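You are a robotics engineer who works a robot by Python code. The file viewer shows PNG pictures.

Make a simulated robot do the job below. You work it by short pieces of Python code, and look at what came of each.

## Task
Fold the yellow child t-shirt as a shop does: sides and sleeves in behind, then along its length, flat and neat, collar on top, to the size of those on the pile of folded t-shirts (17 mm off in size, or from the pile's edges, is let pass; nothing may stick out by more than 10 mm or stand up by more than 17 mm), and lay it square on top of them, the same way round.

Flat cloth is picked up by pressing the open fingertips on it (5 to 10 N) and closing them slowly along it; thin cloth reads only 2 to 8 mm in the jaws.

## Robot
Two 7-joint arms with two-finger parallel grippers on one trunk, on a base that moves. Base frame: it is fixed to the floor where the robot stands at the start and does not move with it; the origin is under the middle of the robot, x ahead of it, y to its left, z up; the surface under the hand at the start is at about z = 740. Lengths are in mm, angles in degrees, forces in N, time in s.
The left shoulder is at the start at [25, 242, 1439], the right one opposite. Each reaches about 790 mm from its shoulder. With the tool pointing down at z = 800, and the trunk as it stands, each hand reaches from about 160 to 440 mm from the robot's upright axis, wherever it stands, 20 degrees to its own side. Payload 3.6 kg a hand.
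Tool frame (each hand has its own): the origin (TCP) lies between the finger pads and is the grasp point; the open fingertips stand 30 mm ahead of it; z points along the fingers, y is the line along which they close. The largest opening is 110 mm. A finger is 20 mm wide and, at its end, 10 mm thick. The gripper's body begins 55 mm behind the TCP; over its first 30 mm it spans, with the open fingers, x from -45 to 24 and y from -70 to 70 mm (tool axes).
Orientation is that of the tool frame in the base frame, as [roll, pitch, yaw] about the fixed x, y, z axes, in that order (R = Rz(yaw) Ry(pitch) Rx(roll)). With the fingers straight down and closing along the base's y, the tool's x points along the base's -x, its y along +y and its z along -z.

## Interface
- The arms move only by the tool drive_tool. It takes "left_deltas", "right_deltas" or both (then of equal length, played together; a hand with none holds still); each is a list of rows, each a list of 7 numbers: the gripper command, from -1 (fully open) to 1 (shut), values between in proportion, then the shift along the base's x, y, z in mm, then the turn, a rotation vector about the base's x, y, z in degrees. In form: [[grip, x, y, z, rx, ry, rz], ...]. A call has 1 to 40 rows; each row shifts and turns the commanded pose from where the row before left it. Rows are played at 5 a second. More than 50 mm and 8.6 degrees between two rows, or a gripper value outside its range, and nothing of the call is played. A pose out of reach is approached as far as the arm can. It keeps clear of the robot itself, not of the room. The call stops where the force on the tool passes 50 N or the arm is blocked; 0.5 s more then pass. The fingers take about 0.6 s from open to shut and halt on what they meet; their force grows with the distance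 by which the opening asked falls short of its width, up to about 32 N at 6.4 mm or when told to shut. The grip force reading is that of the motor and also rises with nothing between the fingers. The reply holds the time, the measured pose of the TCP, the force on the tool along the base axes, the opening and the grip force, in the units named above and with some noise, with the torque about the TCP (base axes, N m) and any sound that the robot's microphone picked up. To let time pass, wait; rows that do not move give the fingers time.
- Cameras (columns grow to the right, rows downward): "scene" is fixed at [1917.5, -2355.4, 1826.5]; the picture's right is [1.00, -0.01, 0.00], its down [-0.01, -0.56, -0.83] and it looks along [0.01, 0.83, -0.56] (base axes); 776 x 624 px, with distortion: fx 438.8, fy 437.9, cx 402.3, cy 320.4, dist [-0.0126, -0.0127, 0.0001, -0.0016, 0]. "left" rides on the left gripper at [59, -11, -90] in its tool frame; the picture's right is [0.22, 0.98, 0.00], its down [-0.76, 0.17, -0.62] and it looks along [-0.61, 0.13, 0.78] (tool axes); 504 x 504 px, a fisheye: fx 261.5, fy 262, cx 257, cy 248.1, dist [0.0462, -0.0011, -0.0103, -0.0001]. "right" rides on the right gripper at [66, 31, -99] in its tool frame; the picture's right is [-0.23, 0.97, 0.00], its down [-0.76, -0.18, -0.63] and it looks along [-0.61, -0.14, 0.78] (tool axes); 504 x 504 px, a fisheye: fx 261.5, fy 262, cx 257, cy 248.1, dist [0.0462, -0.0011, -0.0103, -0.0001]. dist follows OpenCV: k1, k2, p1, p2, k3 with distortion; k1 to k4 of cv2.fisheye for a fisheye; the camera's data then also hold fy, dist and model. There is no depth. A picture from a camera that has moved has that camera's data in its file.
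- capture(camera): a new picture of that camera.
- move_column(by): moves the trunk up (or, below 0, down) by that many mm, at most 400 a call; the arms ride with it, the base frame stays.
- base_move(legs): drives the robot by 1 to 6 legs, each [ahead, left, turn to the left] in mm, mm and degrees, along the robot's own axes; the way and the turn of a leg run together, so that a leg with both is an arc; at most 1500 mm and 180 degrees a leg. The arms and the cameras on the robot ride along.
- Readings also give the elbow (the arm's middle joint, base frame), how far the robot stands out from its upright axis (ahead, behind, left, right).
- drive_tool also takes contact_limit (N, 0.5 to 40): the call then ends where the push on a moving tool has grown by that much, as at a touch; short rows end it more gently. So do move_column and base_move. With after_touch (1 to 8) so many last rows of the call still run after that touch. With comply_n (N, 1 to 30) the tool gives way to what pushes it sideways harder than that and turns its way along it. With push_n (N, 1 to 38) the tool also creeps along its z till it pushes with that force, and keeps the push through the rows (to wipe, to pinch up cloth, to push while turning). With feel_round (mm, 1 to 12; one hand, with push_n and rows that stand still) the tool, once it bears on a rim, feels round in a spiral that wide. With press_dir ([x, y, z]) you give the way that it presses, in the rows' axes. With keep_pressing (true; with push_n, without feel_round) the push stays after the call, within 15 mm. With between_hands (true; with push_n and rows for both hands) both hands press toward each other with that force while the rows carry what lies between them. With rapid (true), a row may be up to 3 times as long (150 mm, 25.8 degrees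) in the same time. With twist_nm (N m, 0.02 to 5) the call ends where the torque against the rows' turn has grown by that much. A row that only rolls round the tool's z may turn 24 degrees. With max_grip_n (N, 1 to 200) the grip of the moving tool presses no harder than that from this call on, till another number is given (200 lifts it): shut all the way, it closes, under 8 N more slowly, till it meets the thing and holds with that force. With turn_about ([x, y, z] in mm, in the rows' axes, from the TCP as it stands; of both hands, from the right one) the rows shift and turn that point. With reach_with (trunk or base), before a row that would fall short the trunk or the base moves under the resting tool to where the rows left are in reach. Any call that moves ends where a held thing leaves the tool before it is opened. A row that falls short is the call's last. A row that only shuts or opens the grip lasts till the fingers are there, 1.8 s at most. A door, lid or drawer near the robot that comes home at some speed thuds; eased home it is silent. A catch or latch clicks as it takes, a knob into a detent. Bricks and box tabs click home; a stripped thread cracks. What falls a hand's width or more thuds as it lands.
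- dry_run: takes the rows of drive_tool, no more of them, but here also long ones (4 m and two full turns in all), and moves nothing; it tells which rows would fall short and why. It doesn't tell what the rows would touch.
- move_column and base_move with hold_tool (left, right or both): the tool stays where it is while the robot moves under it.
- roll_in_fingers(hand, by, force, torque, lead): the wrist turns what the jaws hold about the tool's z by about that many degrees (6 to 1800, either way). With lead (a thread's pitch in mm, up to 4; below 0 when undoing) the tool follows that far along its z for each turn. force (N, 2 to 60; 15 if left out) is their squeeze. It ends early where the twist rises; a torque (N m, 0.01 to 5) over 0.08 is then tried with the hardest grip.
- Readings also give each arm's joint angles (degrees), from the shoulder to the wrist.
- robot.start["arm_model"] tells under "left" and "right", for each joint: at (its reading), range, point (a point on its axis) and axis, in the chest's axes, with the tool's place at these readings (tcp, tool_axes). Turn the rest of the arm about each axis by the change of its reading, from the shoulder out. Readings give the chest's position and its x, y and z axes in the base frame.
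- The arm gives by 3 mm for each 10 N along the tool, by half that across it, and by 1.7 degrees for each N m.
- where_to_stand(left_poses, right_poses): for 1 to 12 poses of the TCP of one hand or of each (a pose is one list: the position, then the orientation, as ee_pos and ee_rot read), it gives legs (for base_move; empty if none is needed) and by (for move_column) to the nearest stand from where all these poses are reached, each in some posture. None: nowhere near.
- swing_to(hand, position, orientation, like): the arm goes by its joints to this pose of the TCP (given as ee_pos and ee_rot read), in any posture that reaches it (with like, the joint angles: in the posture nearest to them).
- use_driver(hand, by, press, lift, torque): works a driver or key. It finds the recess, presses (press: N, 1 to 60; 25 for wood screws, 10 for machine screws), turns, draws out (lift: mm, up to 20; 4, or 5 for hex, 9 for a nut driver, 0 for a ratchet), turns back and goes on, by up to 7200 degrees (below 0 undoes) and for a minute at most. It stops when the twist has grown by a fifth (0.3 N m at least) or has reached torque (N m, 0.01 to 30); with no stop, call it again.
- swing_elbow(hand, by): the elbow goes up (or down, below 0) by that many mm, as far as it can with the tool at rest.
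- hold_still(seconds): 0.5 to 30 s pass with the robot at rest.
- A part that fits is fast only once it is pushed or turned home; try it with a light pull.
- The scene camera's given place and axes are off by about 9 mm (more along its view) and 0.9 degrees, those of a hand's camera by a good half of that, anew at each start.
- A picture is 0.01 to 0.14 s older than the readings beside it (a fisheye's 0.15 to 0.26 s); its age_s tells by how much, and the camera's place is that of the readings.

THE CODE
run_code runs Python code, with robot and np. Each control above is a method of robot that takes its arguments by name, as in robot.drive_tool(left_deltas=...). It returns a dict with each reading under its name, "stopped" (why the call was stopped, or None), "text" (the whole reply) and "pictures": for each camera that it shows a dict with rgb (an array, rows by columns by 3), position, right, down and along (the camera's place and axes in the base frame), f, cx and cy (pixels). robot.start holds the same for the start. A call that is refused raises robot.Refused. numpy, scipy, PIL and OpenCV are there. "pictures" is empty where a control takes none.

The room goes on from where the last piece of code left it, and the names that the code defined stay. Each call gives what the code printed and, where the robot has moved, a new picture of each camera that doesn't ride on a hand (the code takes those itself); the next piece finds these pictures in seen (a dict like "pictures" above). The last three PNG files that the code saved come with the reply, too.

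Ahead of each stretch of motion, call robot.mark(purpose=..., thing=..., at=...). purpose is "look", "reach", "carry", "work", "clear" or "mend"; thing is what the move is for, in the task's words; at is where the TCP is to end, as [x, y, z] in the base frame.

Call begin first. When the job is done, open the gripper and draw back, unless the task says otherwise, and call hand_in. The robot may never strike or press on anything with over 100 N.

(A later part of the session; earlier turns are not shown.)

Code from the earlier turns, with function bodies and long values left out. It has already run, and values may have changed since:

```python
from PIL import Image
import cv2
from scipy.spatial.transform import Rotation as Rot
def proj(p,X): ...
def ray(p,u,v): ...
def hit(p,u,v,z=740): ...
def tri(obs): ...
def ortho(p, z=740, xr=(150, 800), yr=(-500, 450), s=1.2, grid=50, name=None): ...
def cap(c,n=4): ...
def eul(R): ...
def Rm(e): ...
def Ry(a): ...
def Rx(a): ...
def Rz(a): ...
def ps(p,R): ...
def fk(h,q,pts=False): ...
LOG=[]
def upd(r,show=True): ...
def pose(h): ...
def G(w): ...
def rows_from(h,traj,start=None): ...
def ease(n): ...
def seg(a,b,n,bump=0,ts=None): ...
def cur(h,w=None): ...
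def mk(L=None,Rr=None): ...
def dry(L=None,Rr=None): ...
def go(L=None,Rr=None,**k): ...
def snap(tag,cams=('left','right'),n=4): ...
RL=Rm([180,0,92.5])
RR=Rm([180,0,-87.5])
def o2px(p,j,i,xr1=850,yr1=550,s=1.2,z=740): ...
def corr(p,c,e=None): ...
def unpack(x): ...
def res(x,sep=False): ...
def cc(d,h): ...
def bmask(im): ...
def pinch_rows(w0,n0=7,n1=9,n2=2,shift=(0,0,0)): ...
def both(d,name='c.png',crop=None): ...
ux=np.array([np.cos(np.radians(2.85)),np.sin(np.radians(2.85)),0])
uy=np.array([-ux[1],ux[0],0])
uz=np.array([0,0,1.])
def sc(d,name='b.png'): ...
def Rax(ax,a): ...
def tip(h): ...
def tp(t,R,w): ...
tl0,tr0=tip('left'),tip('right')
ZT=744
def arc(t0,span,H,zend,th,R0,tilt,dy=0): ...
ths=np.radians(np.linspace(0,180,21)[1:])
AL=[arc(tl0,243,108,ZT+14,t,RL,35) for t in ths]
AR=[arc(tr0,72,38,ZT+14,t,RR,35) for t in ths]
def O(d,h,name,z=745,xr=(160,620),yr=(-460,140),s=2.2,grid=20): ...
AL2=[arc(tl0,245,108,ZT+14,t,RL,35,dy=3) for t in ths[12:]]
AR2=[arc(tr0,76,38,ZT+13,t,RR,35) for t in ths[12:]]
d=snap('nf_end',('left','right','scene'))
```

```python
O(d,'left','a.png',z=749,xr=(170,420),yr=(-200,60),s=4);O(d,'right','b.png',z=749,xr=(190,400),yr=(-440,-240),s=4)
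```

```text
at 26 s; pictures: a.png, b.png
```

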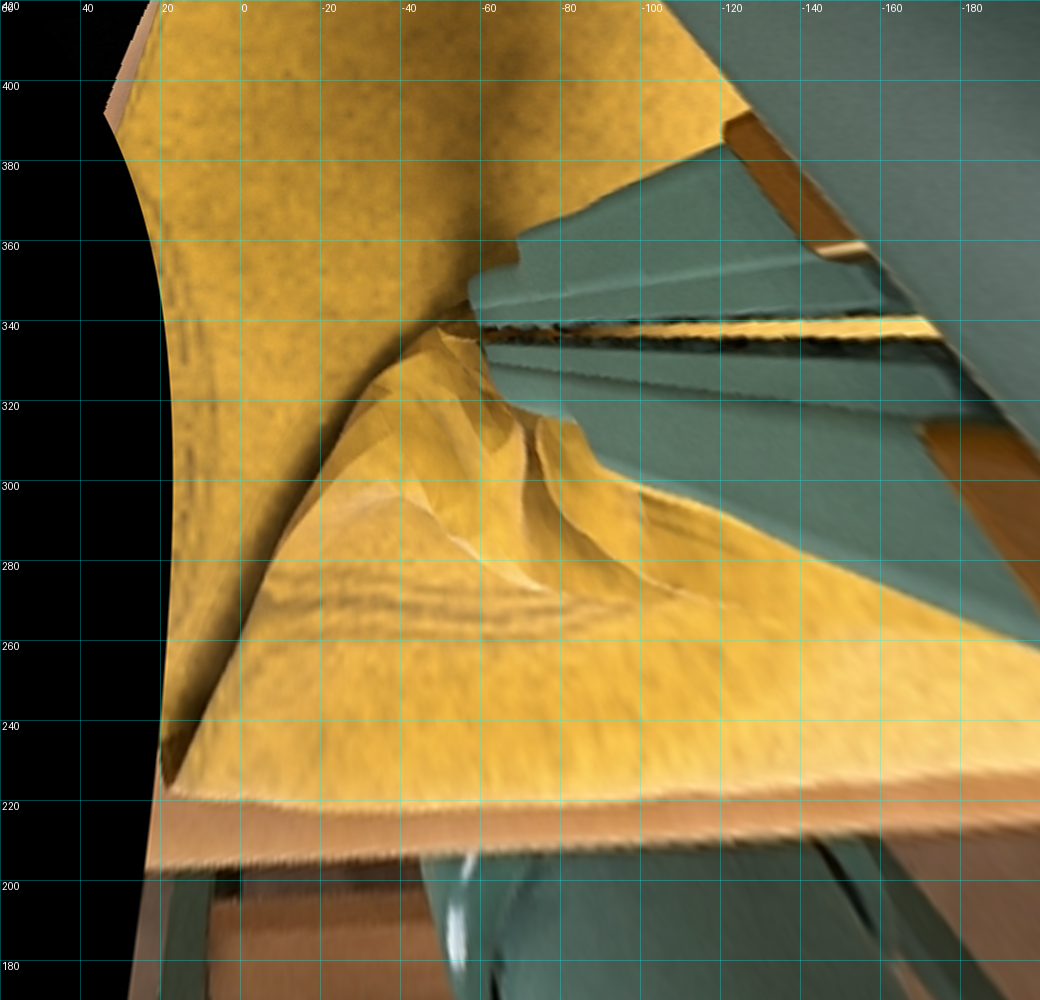

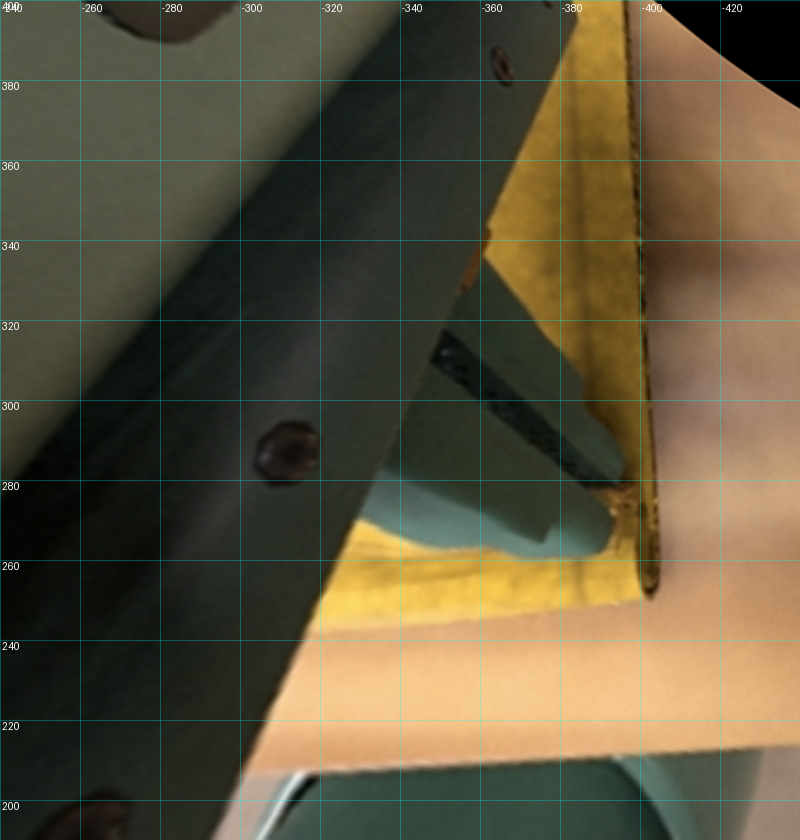

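```python
def release(h,dirv,w=26,back=(28,22),n=5):
    p,R=pose(h)
    T=[(p+uz*1+dirv*1,R,w*0.4),(p+uz*3+dirv*3,R,w)]
    T+=seg(T[-1],(p+dirv*back[0]+uz*back[1],R,w),n)
    return T
L=release('left',ux,back=(22,40));Rr=release('right',ux,back=(30,36))
dry(L,Rr)
robot.mark(purpose='clear',thing='yellow t-shirt: near side',at=[float(v) for v in L[-1][0]])
go(L,Rr)
d=snap('nf_rel',('left','right','scene'));both(d,'a.png');sc(d)
```

```text
every row is in reach
stopped: None
left [383.2 -63.2 822.8] [-145.     0.1   92.6] F [-0.2  0.1 -0.4] w 25.5 gf 0.1 q [  61.   12.  -68.   46.  124. -133.   -8.]
right [ 325.  -384.5  816.5] [144.6  -0.4 -87.3] F [ 0.6 -0.1 -0.3] w 26.0 gf 0.1 q [ 44.  15. -46.  68. 160. 165.  50.]
base [-73.2, -216.8, 0.0] chest [-36.4, -216.2, 1238.1] t 28.0
at 28 s; pictures: scene, a.png, b.png
```

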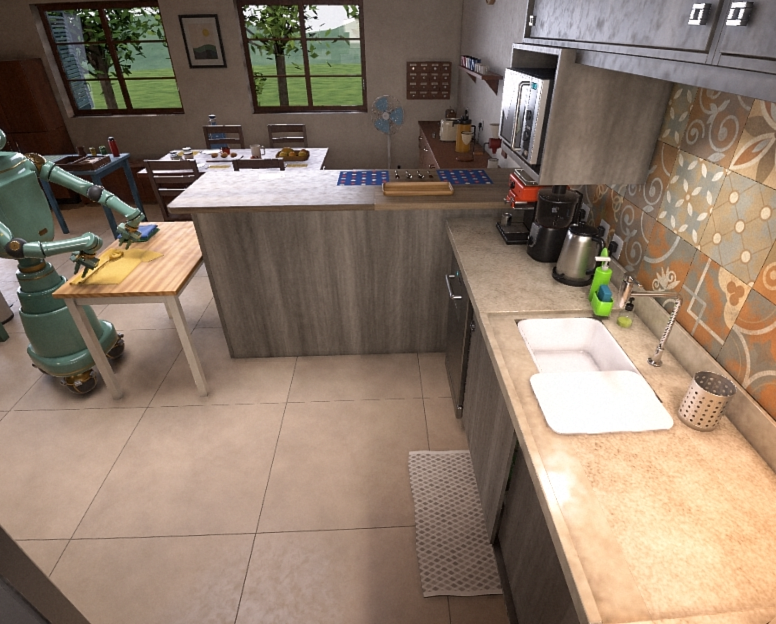

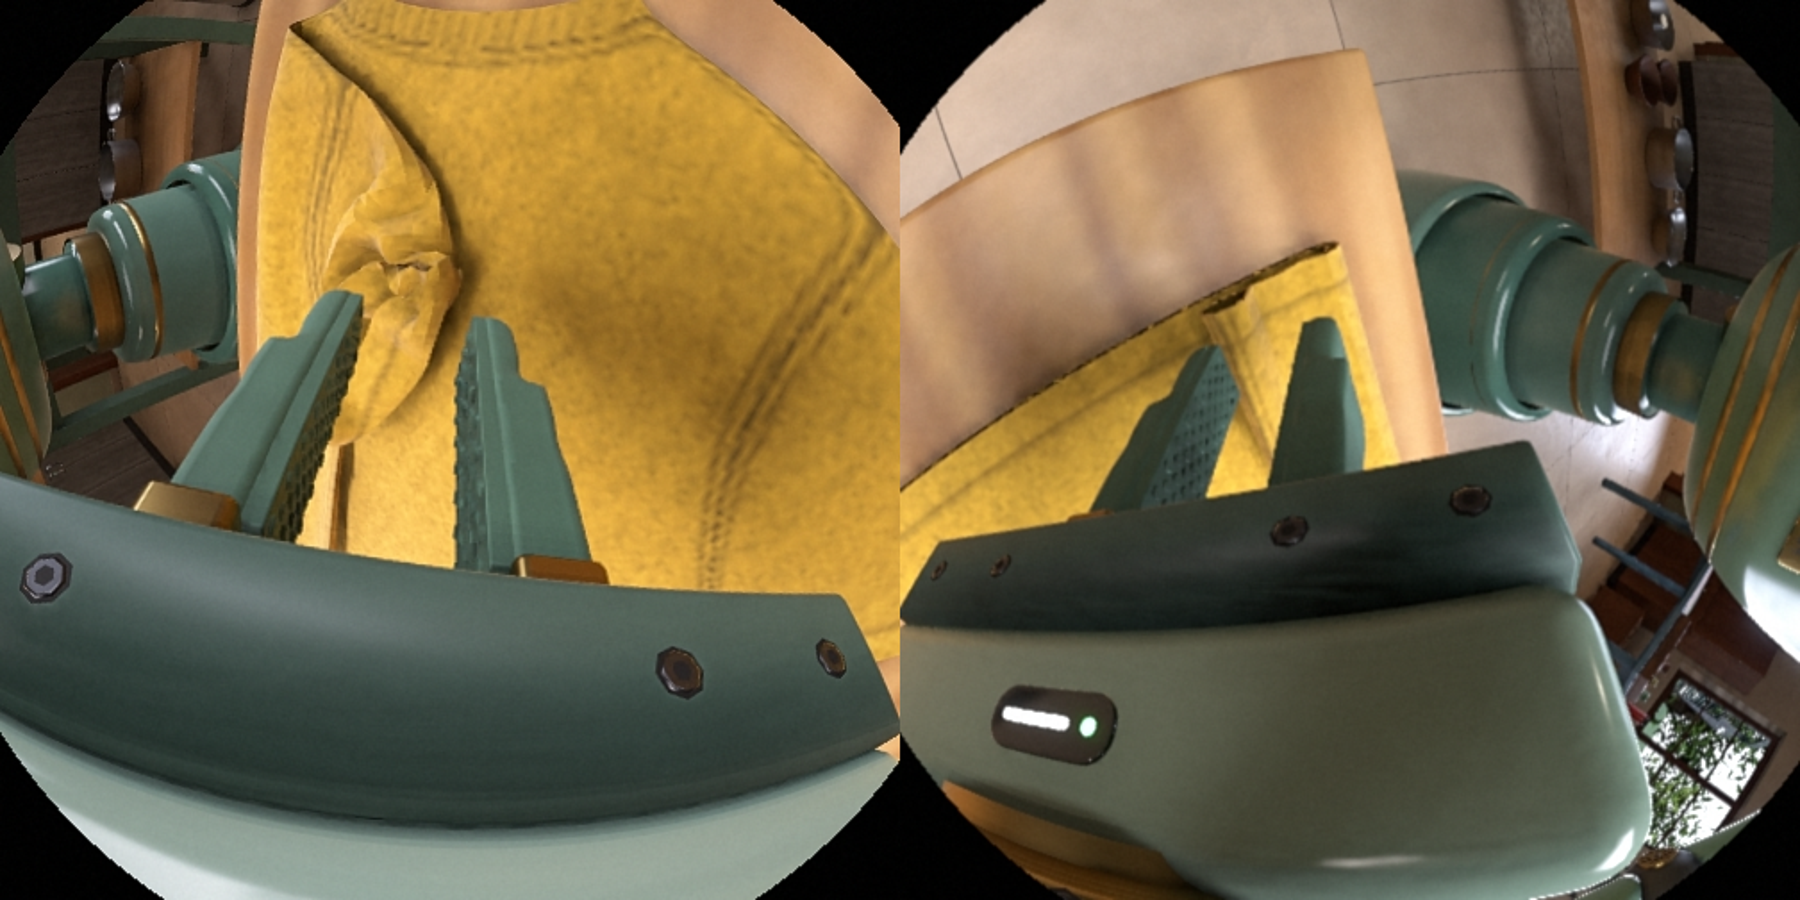

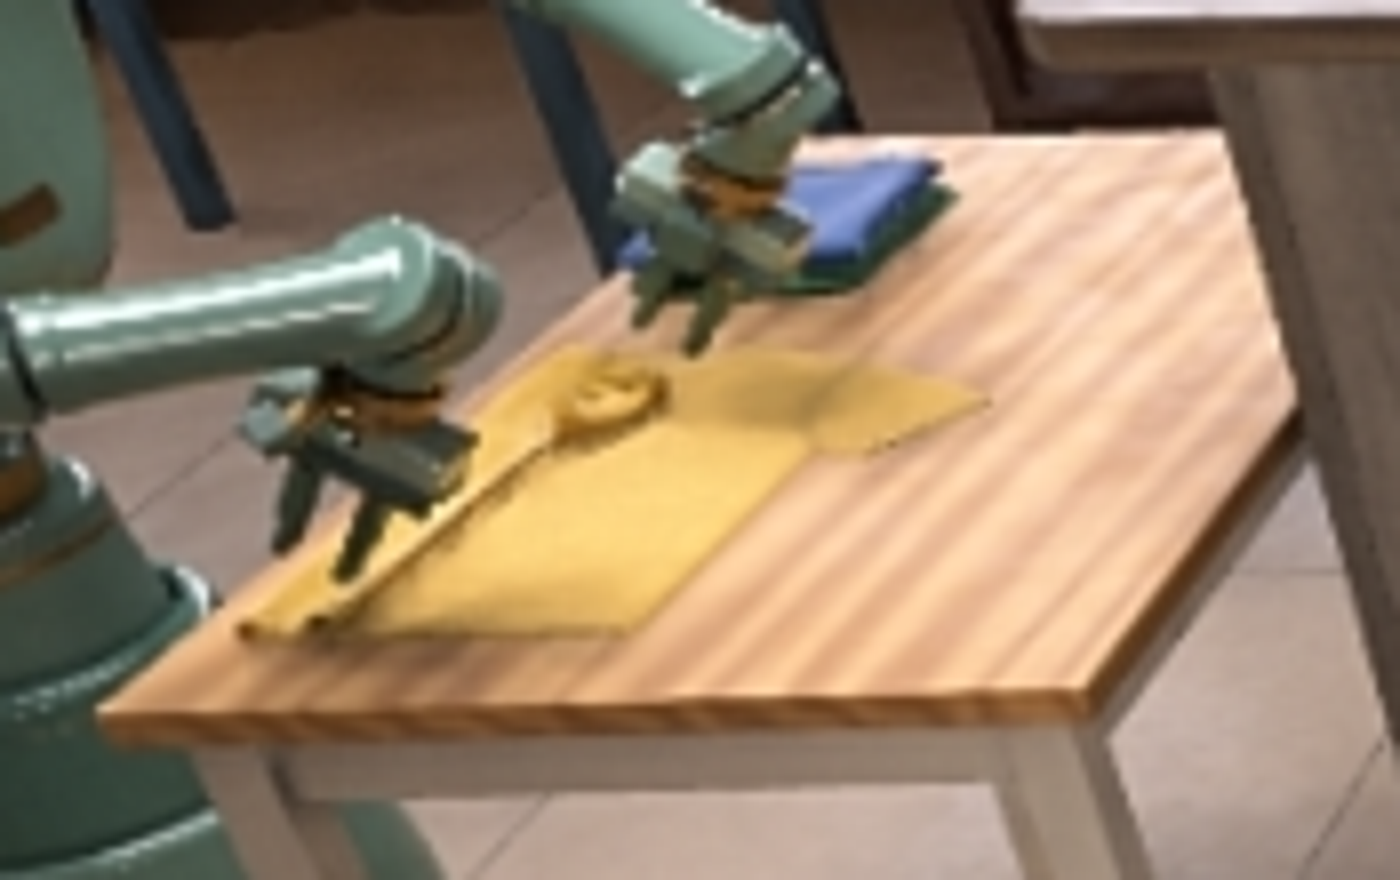

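```python
O(d,'left','a.png',z=752,xr=(200,420),yr=(-220,60),s=4.5);O(d,'right','b.png',z=750,xr=(190,400),yr=(-440,-240),s=4.5)
Image.fromarray(d['left']['rgb'][60:320,140:320]).resize((900,1300),Image.BICUBIC).save('c.png')
```

```text
at 28 s; pictures: a.png, b.png, c.png
```

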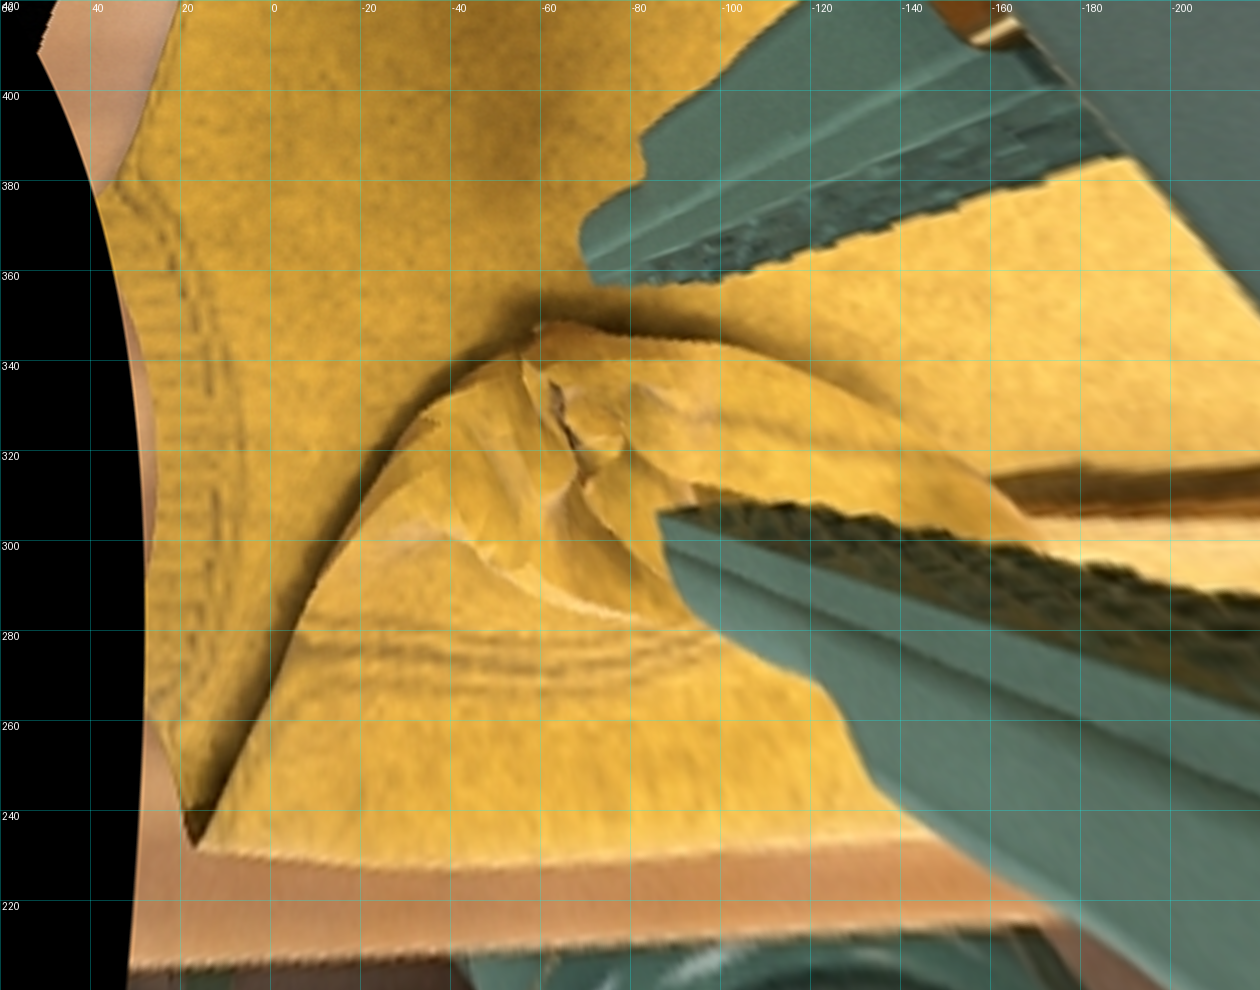

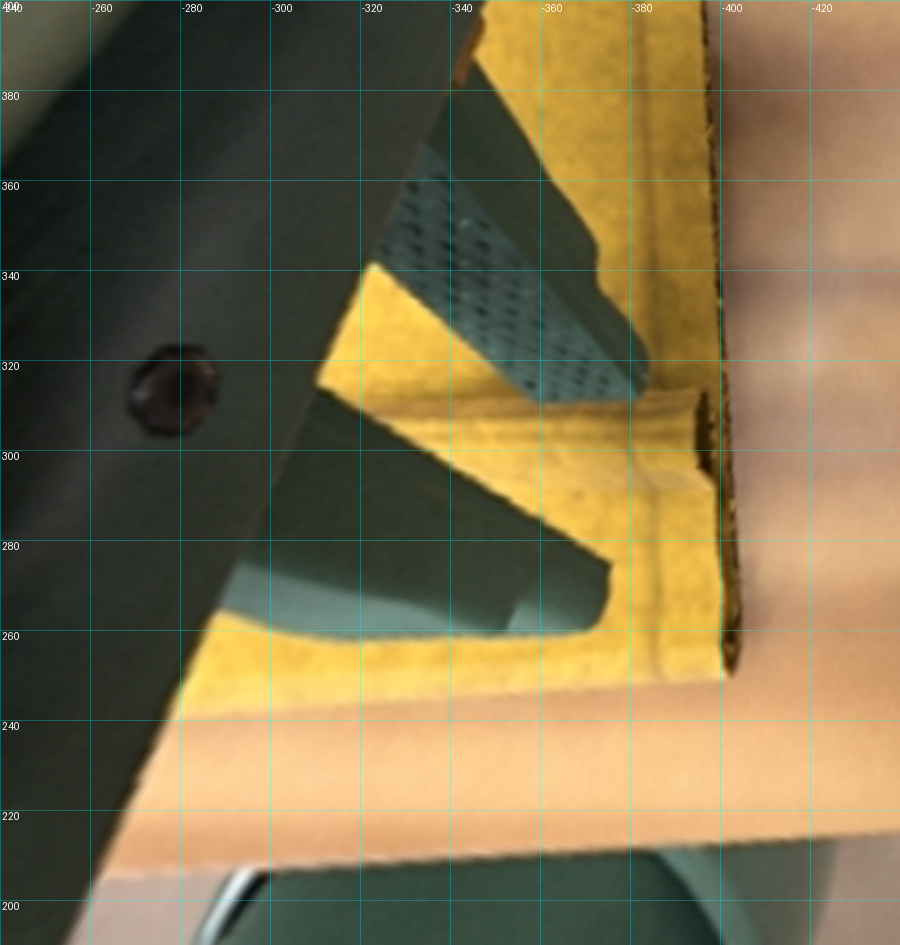

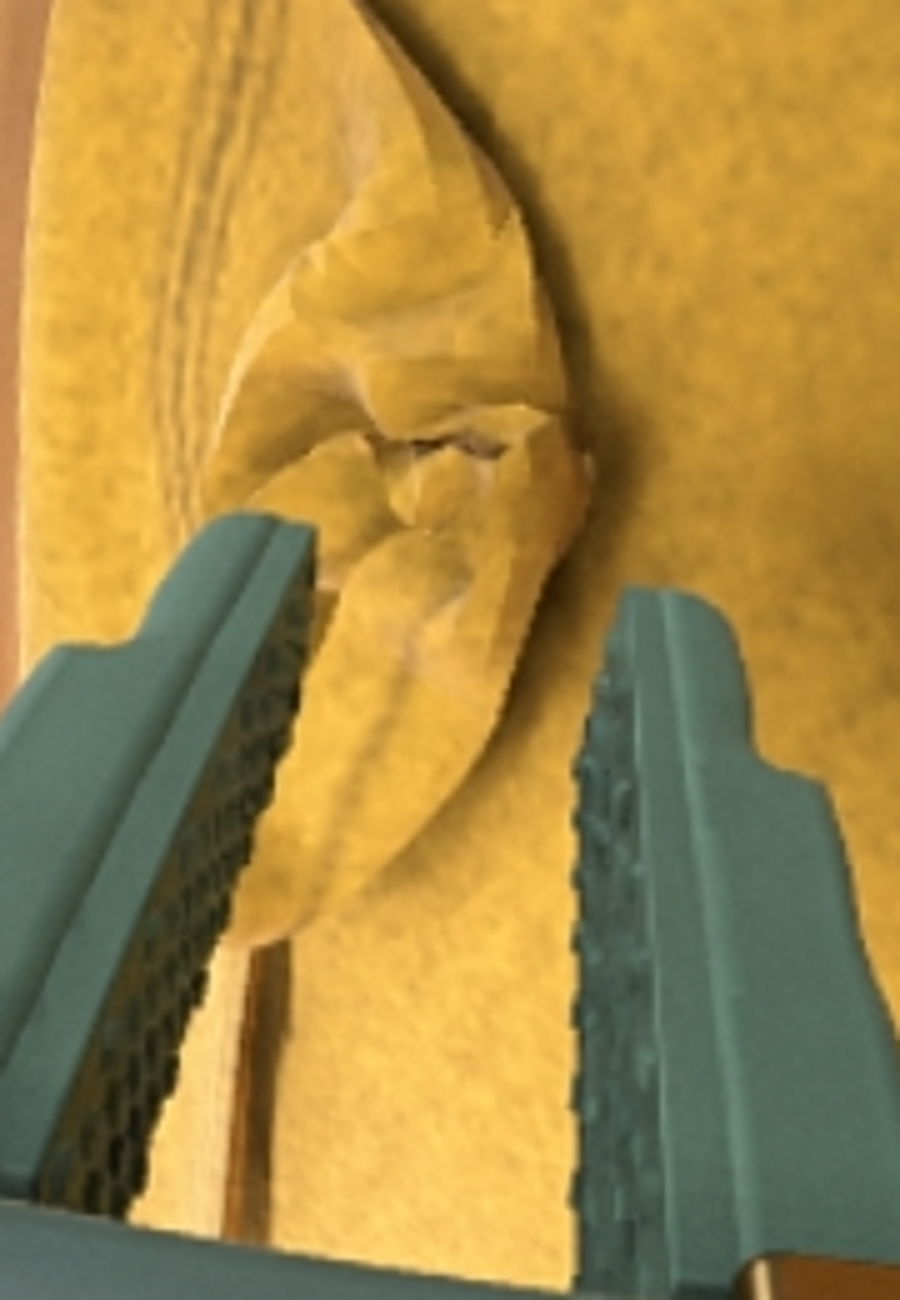

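```python
RL=Rm([180,0,92.85]);RR=Rm([180,0,-87.15])
L=seg(cur('left',26),([325,-115,850],RL,12),7);Rr=seg(cur('right',26),([290,-300,850],RR,12),7)
dry(L,Rr)
robot.mark(purpose='mend',thing='yellow t-shirt: curled near sleeve and side edge',at=[325,-115,850])
go(L,Rr)
d=snap('nf_look',('left','right','scene'));both(d,'a.png',(0,330,60,440))
O(d,'left','b.png',z=752,xr=(200,440),yr=(-240,60),s=4);O(d,'right','c.png',z=750,xr=(190,400),yr=(-440,-160),s=4)
```

```text
every row is in reach
stopped: None
left [ 325.1 -115.   850.4] [180.    0.   92.6] F [-0.1  0.4  0.3] w 12.0 gf 0.1 q [  50.   27.  -69.  103.   89. -117.   19.]
right [ 290.1 -299.7  850. ] [-179.9   -0.2  -87.6] F [ 0.6  0.5 -0.5] w 12.0 gf 0.1 q [ 24.  11. -42. 109. 139. 151.  74.]
base [-73.2, -216.8, 0.0] chest [-36.7, -216.1, 1238.2] t 30.0
at 30 s; pictures: scene, a.png, b.png, c.png
```

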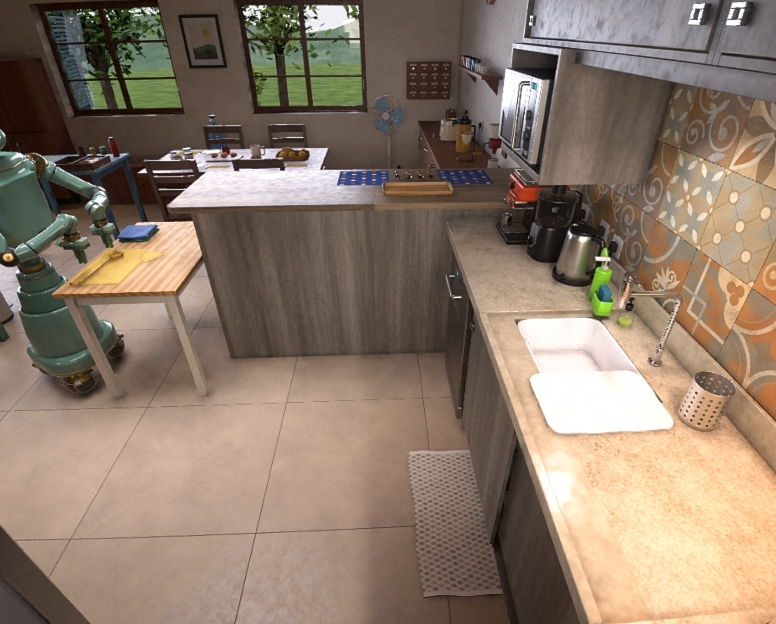

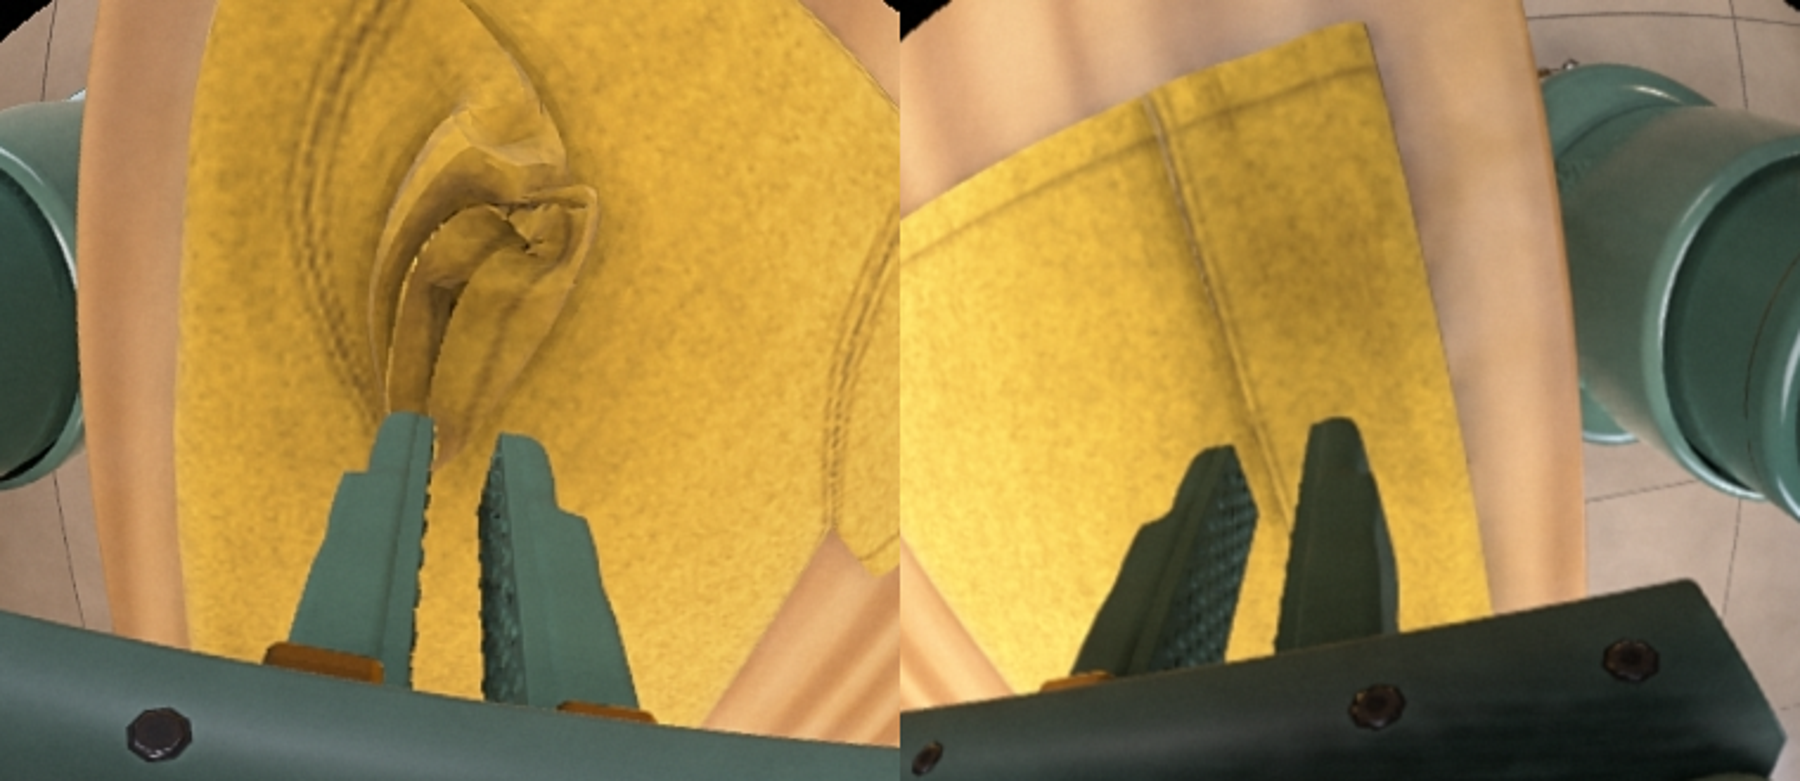

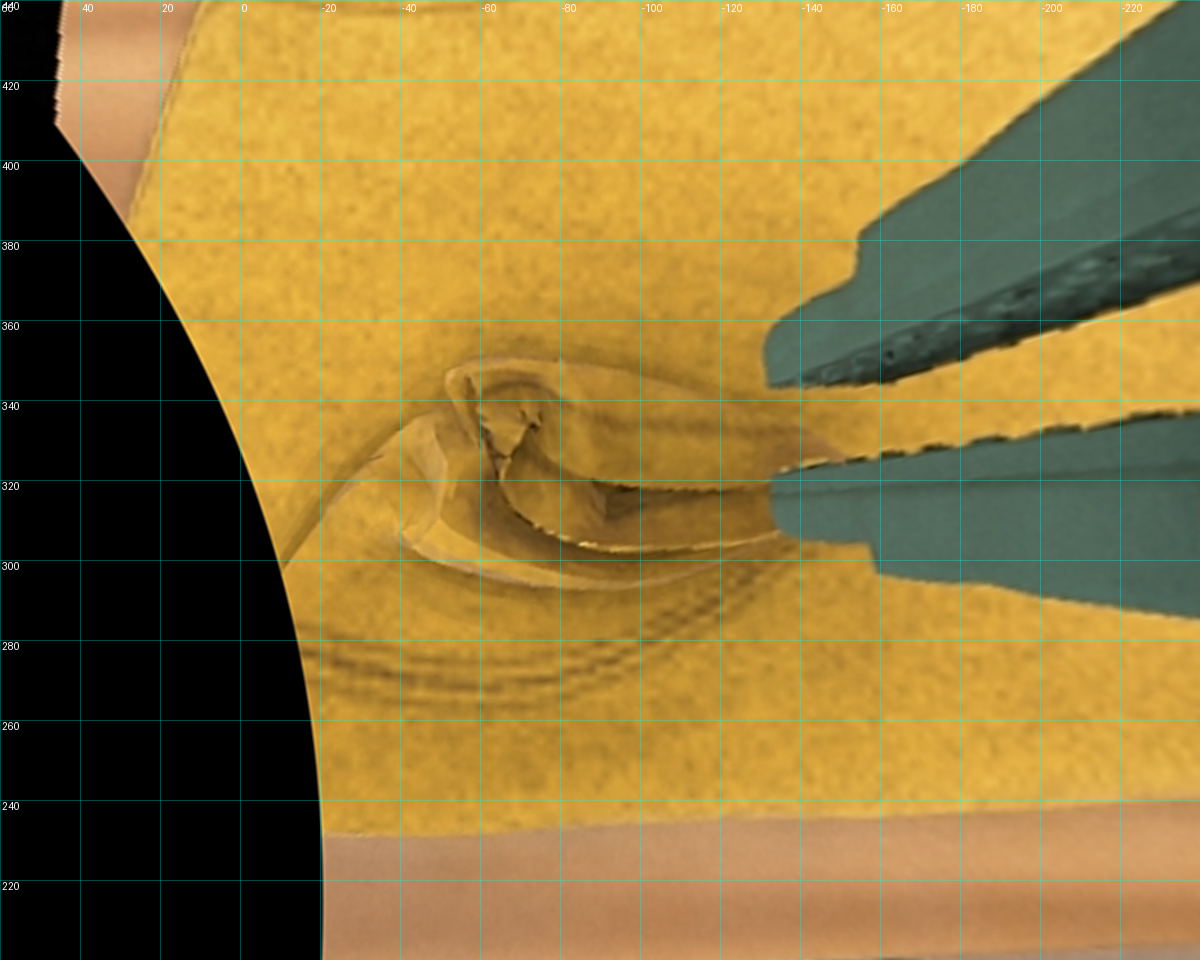

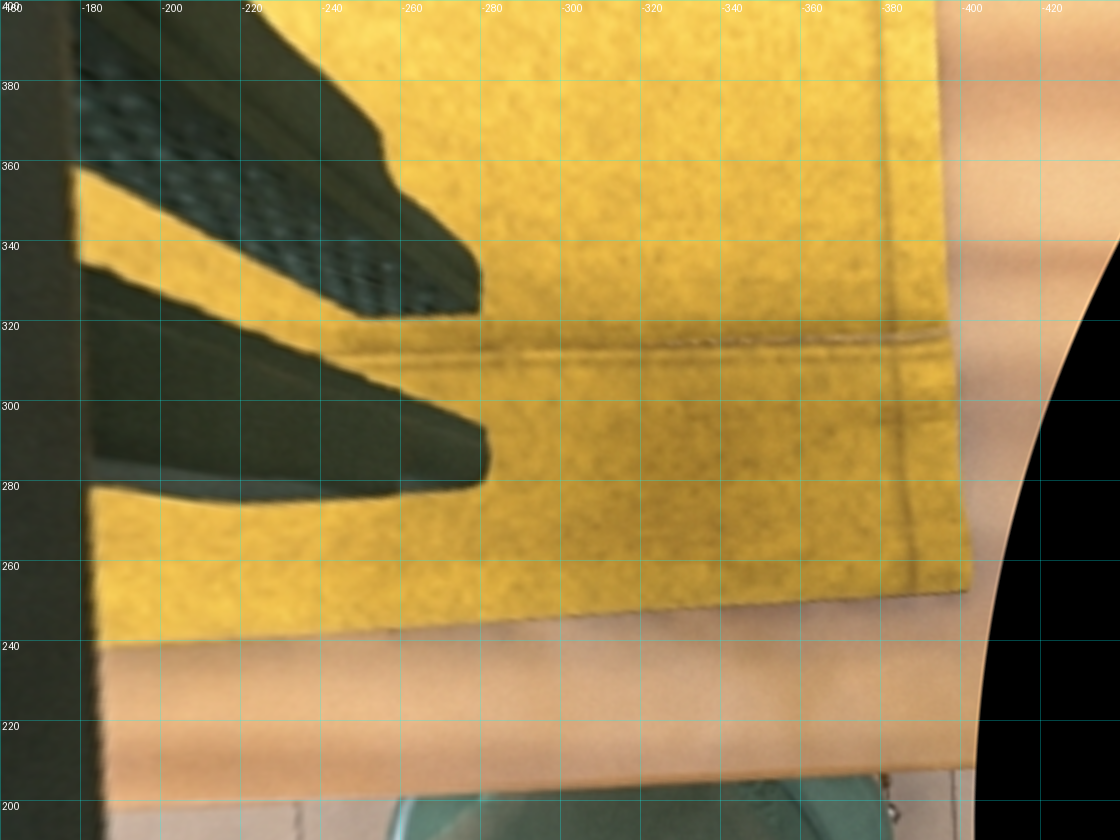

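```python
V={q['tag']:q for q in LOG}
def enh(im,k=1.8):
    f=im.astype(float);g=cv2.GaussianBlur(f,(0,0),25);return np.clip(g*0.9+(f-g)*k*1.5,0,255).astype(np.uint8)
a=ortho(cc(V['nf_look'],'left'),z=760,xr=(260,380),yr=(-170,-10),s=7,grid=0)
b=ortho(cc(V['nf_rel'],'left'),z=760,xr=(260,380),yr=(-170,-10),s=7,grid=0)
Image.fromarray(enh(a)).save('a.png');Image.fromarray(enh(b)).save('b.png')
print(cc(V['nf_look'],'left')['position'],cc(V['nf_rel'],'left')['position'])
Image.fromarray(V['nf_look']['scene']['rgb'][238:275,90:140]).resize((1200,888),Image.BICUBIC).save('c.png')
```

```text
[310.9 -57.5 937.4] [424.5  -9.2 885.7]
at 30 s; pictures: a.png, b.png, c.png
```

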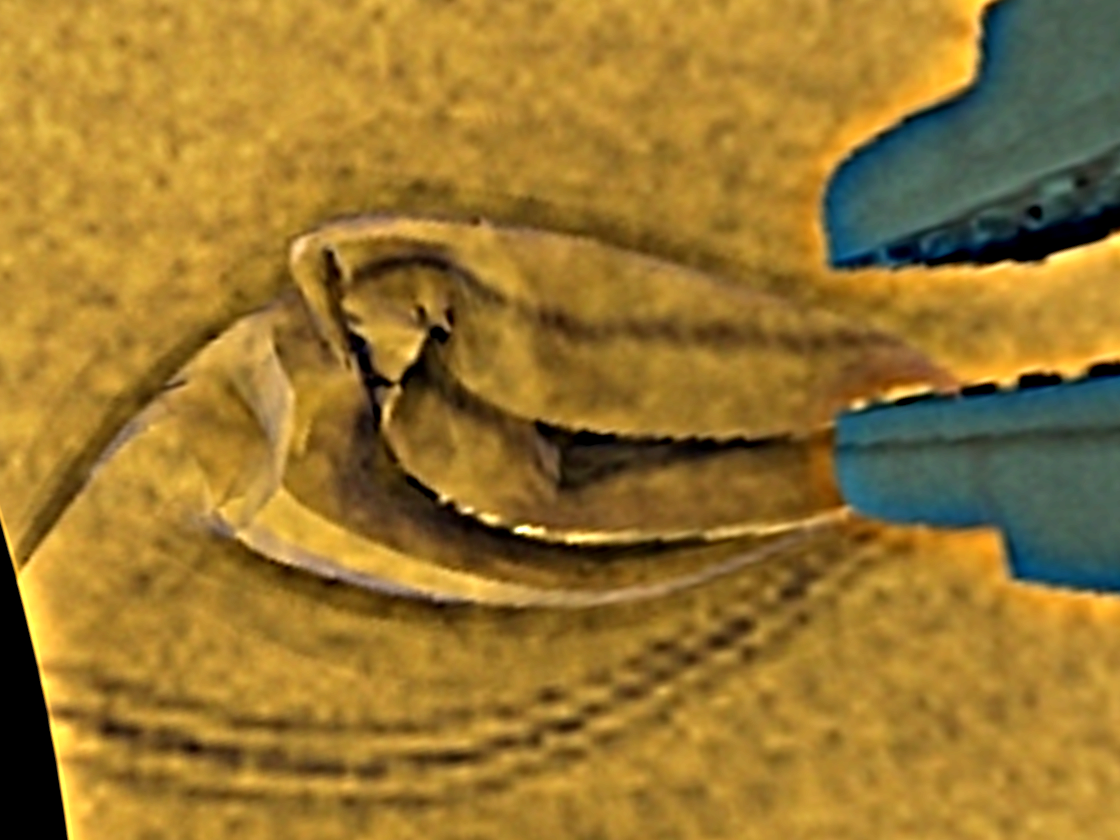

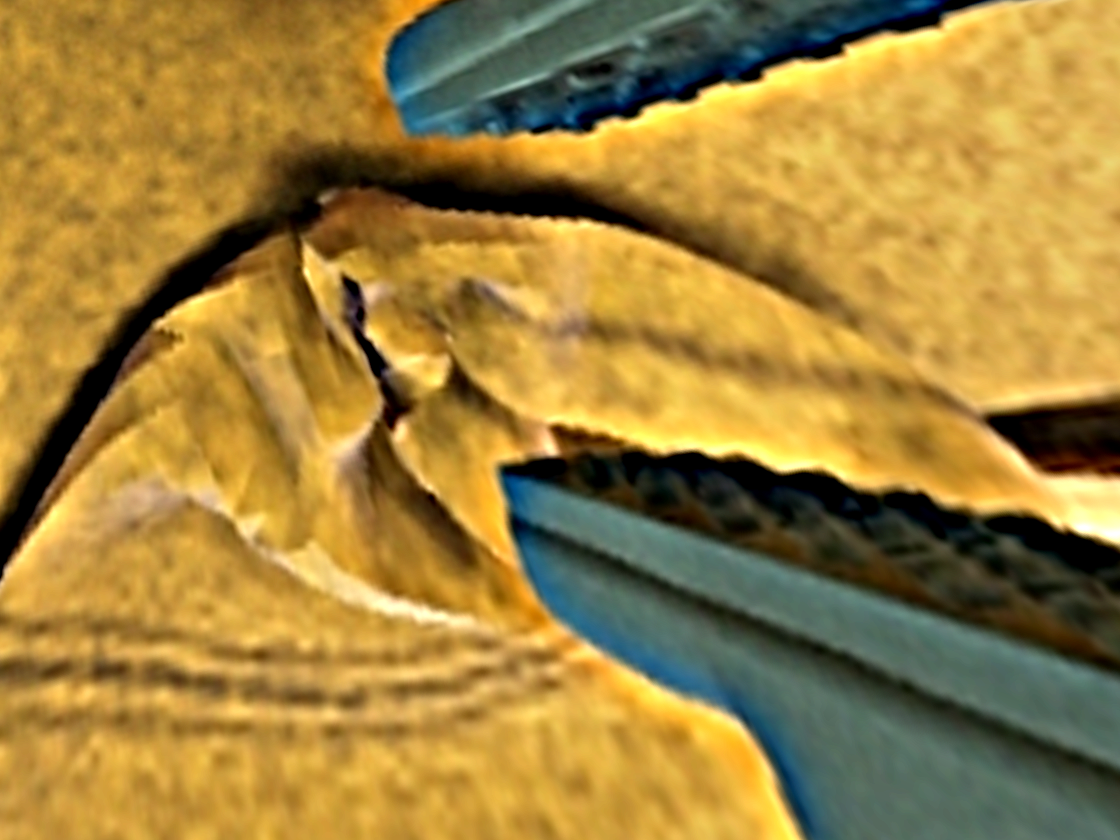

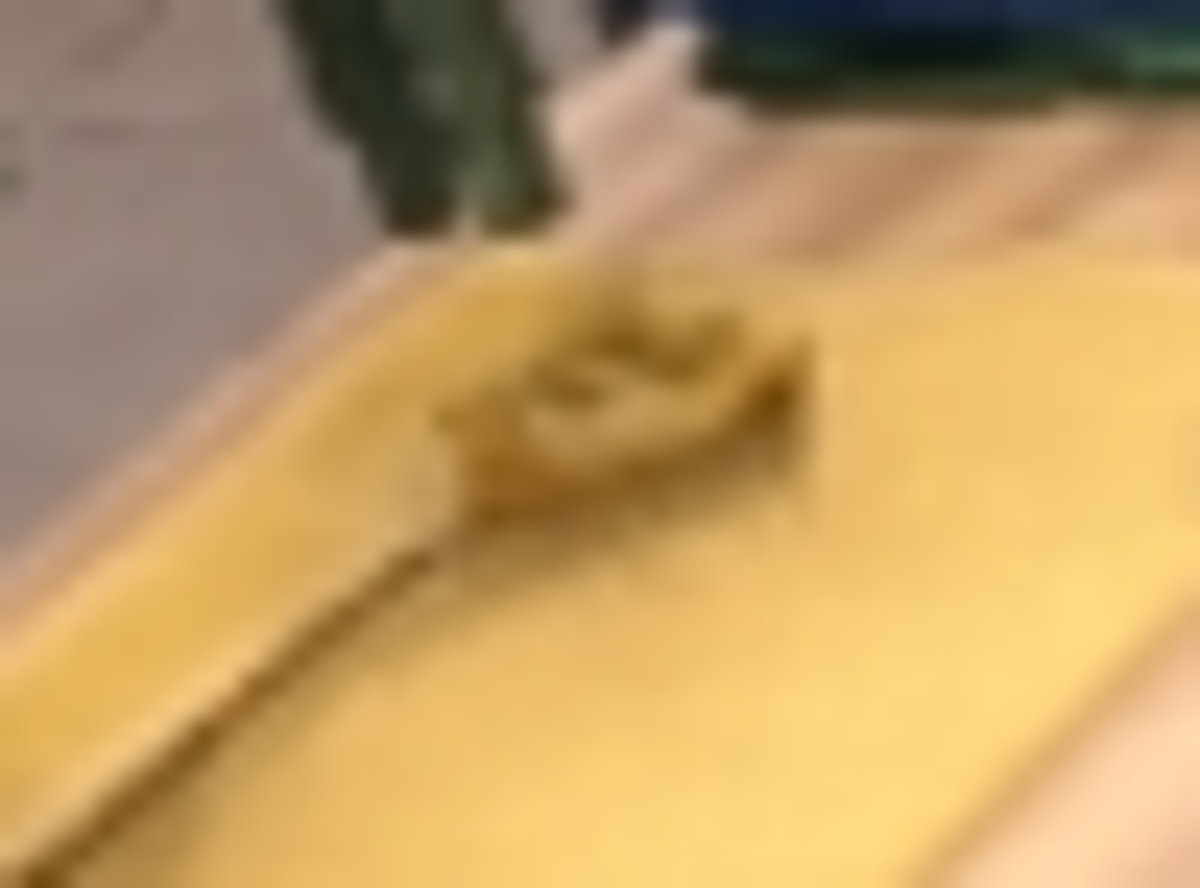

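```python
def spread_pose(anchor,dirv,w,R0,gap=3.5,cap=6):
    # anchor: middle of the resting fingertip's inner edge; the other finger stands w further along dirv, gap higher
    a=min(cap,np.degrees(np.arctan2(gap,w+10)))
    Rt=Rax(np.cross(dirv,uz),a);R=Rt@R0
    return (np.array(anchor,float)+Rt@dirv*w/2-30*R[:,2],R,w)
dv=np.array([np.cos(np.radians(-3)),np.sin(np.radians(-3)),0]);R0=Rm([180,0,87])
A=np.array([271,-76,756.])
L=seg(cur('left',12),spread_pose(A,dv,4,R0),7,bump=12)
robot.mark(purpose='mend',thing='yellow t-shirt: smooth the near sleeve',at=[325,-79,777])
go(L)
p,R=pose('left')
r=go([(p-uz*2*(i+1),R,4) for i in range(7)],contact_limit=4)
print(tip('left'))
```

```text
stopped: None
left [269.8 -75.1 786.1] [174.    0.1  87.2] F [0.1 0.3 0.3] w 4.5 gf 0.1 q [  37.   36.  -72.  112.   67. -102.    8.]
right [ 289.7 -299.6  850.5] [-179.9   -0.2  -87.5] F [ 0.5  0.2 -0.3] w 12.0 gf 0.1 q [ 24.  11. -42. 109. 139. 151.  74.]
base [-73.2, -216.8, 0.0] chest [-36.7, -215.9, 1238.2] t 31.8
stopped: stopped in row 7 (left hand): the force on the tool changed by as much as was asked; the commanded pose now lies on the row's line, as far along as the tool got
left [269.7 -76.1 776.1] [174.    0.1  87.2] F [0.6 0.  2.9] w 3.9 gf 0.1 q [  36.   36.  -72.  110.   65. -100.    7.]
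right [ 289.6 -299.7  850.4] [-179.9   -0.2  -87.5] F [ 0.5  0.6 -0.4] w 12.0 gf 0.1 q [ 24.  11. -42. 109. 139. 151.  74.]
base [-73.2, -216.8, 0.0] chest [-36.7, -216.2, 1238.2] t 33.9
[272.8 -76.3 746.3]
at 34 s; pictures: scene
```

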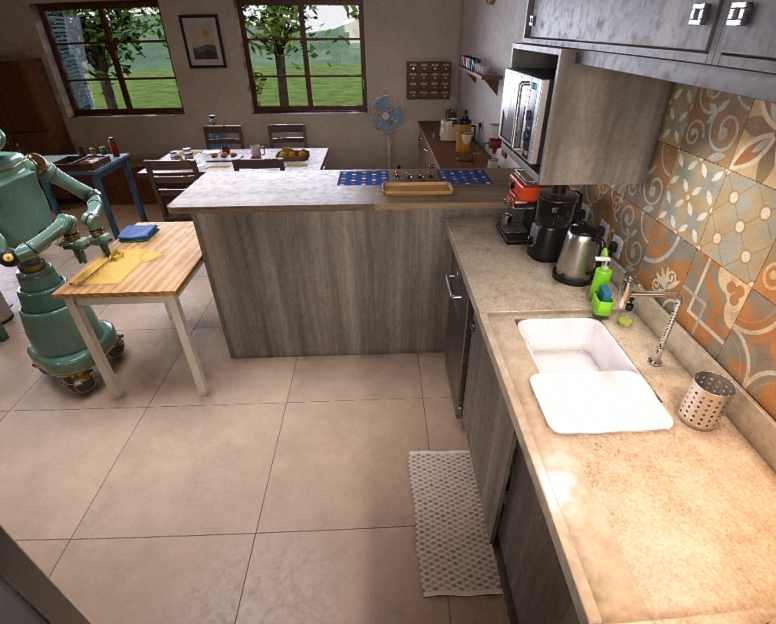

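```python
def spread(h,dirv,R0,w0,w1,n,gap=3.5,sink=1.0,cap=6):
    p,R=pose(h);Rt=R@R0.T
    A=p+30*R[:,2]-Rt@dirv*w0/2
    ws=np.linspace(w0,w1,n+1)
    T=[spread_pose(A-uz*sink*(0.4+0.6*i/n),dirv,w,R0,gap,cap) for i,w in enumerate(ws)][1:]
    # the fingers answer sooner than the arm: delay them by most of a row
    T=[(p_,R_,w_-0.7*(w1-w0)/n) for p_,R_,w_ in T]+[T[-1]]
    return T
L=spread('left',dv,R0,4,108,16)
go(L)
d=snap('sm1',('left','scene'));Image.fromarray(d['left']['rgb'][0:340,40:480]).resize((1320,1020),Image.BICUBIC).save('a.png');sc(d)
```

```text
stopped: None
left [323.6 -79.7 777.2] [178.9   0.1  87.1] F [-0.9 -0.2  2.4] w 108.4 gf 0.4 q [  43.   30.  -70.   97.   75. -101.   -1.]
right [ 289.9 -299.8  850.3] [-179.9   -0.2  -87.5] F [ 0.7  0.4 -0.3] w 12.0 gf 0.0 q [ 24.  11. -42. 109. 139. 151.  74.]
base [-73.2, -216.8, 0.0] chest [-36.4, -216.1, 1238.2] t 37.5
at 37 s; pictures: scene, a.png, b.png
```

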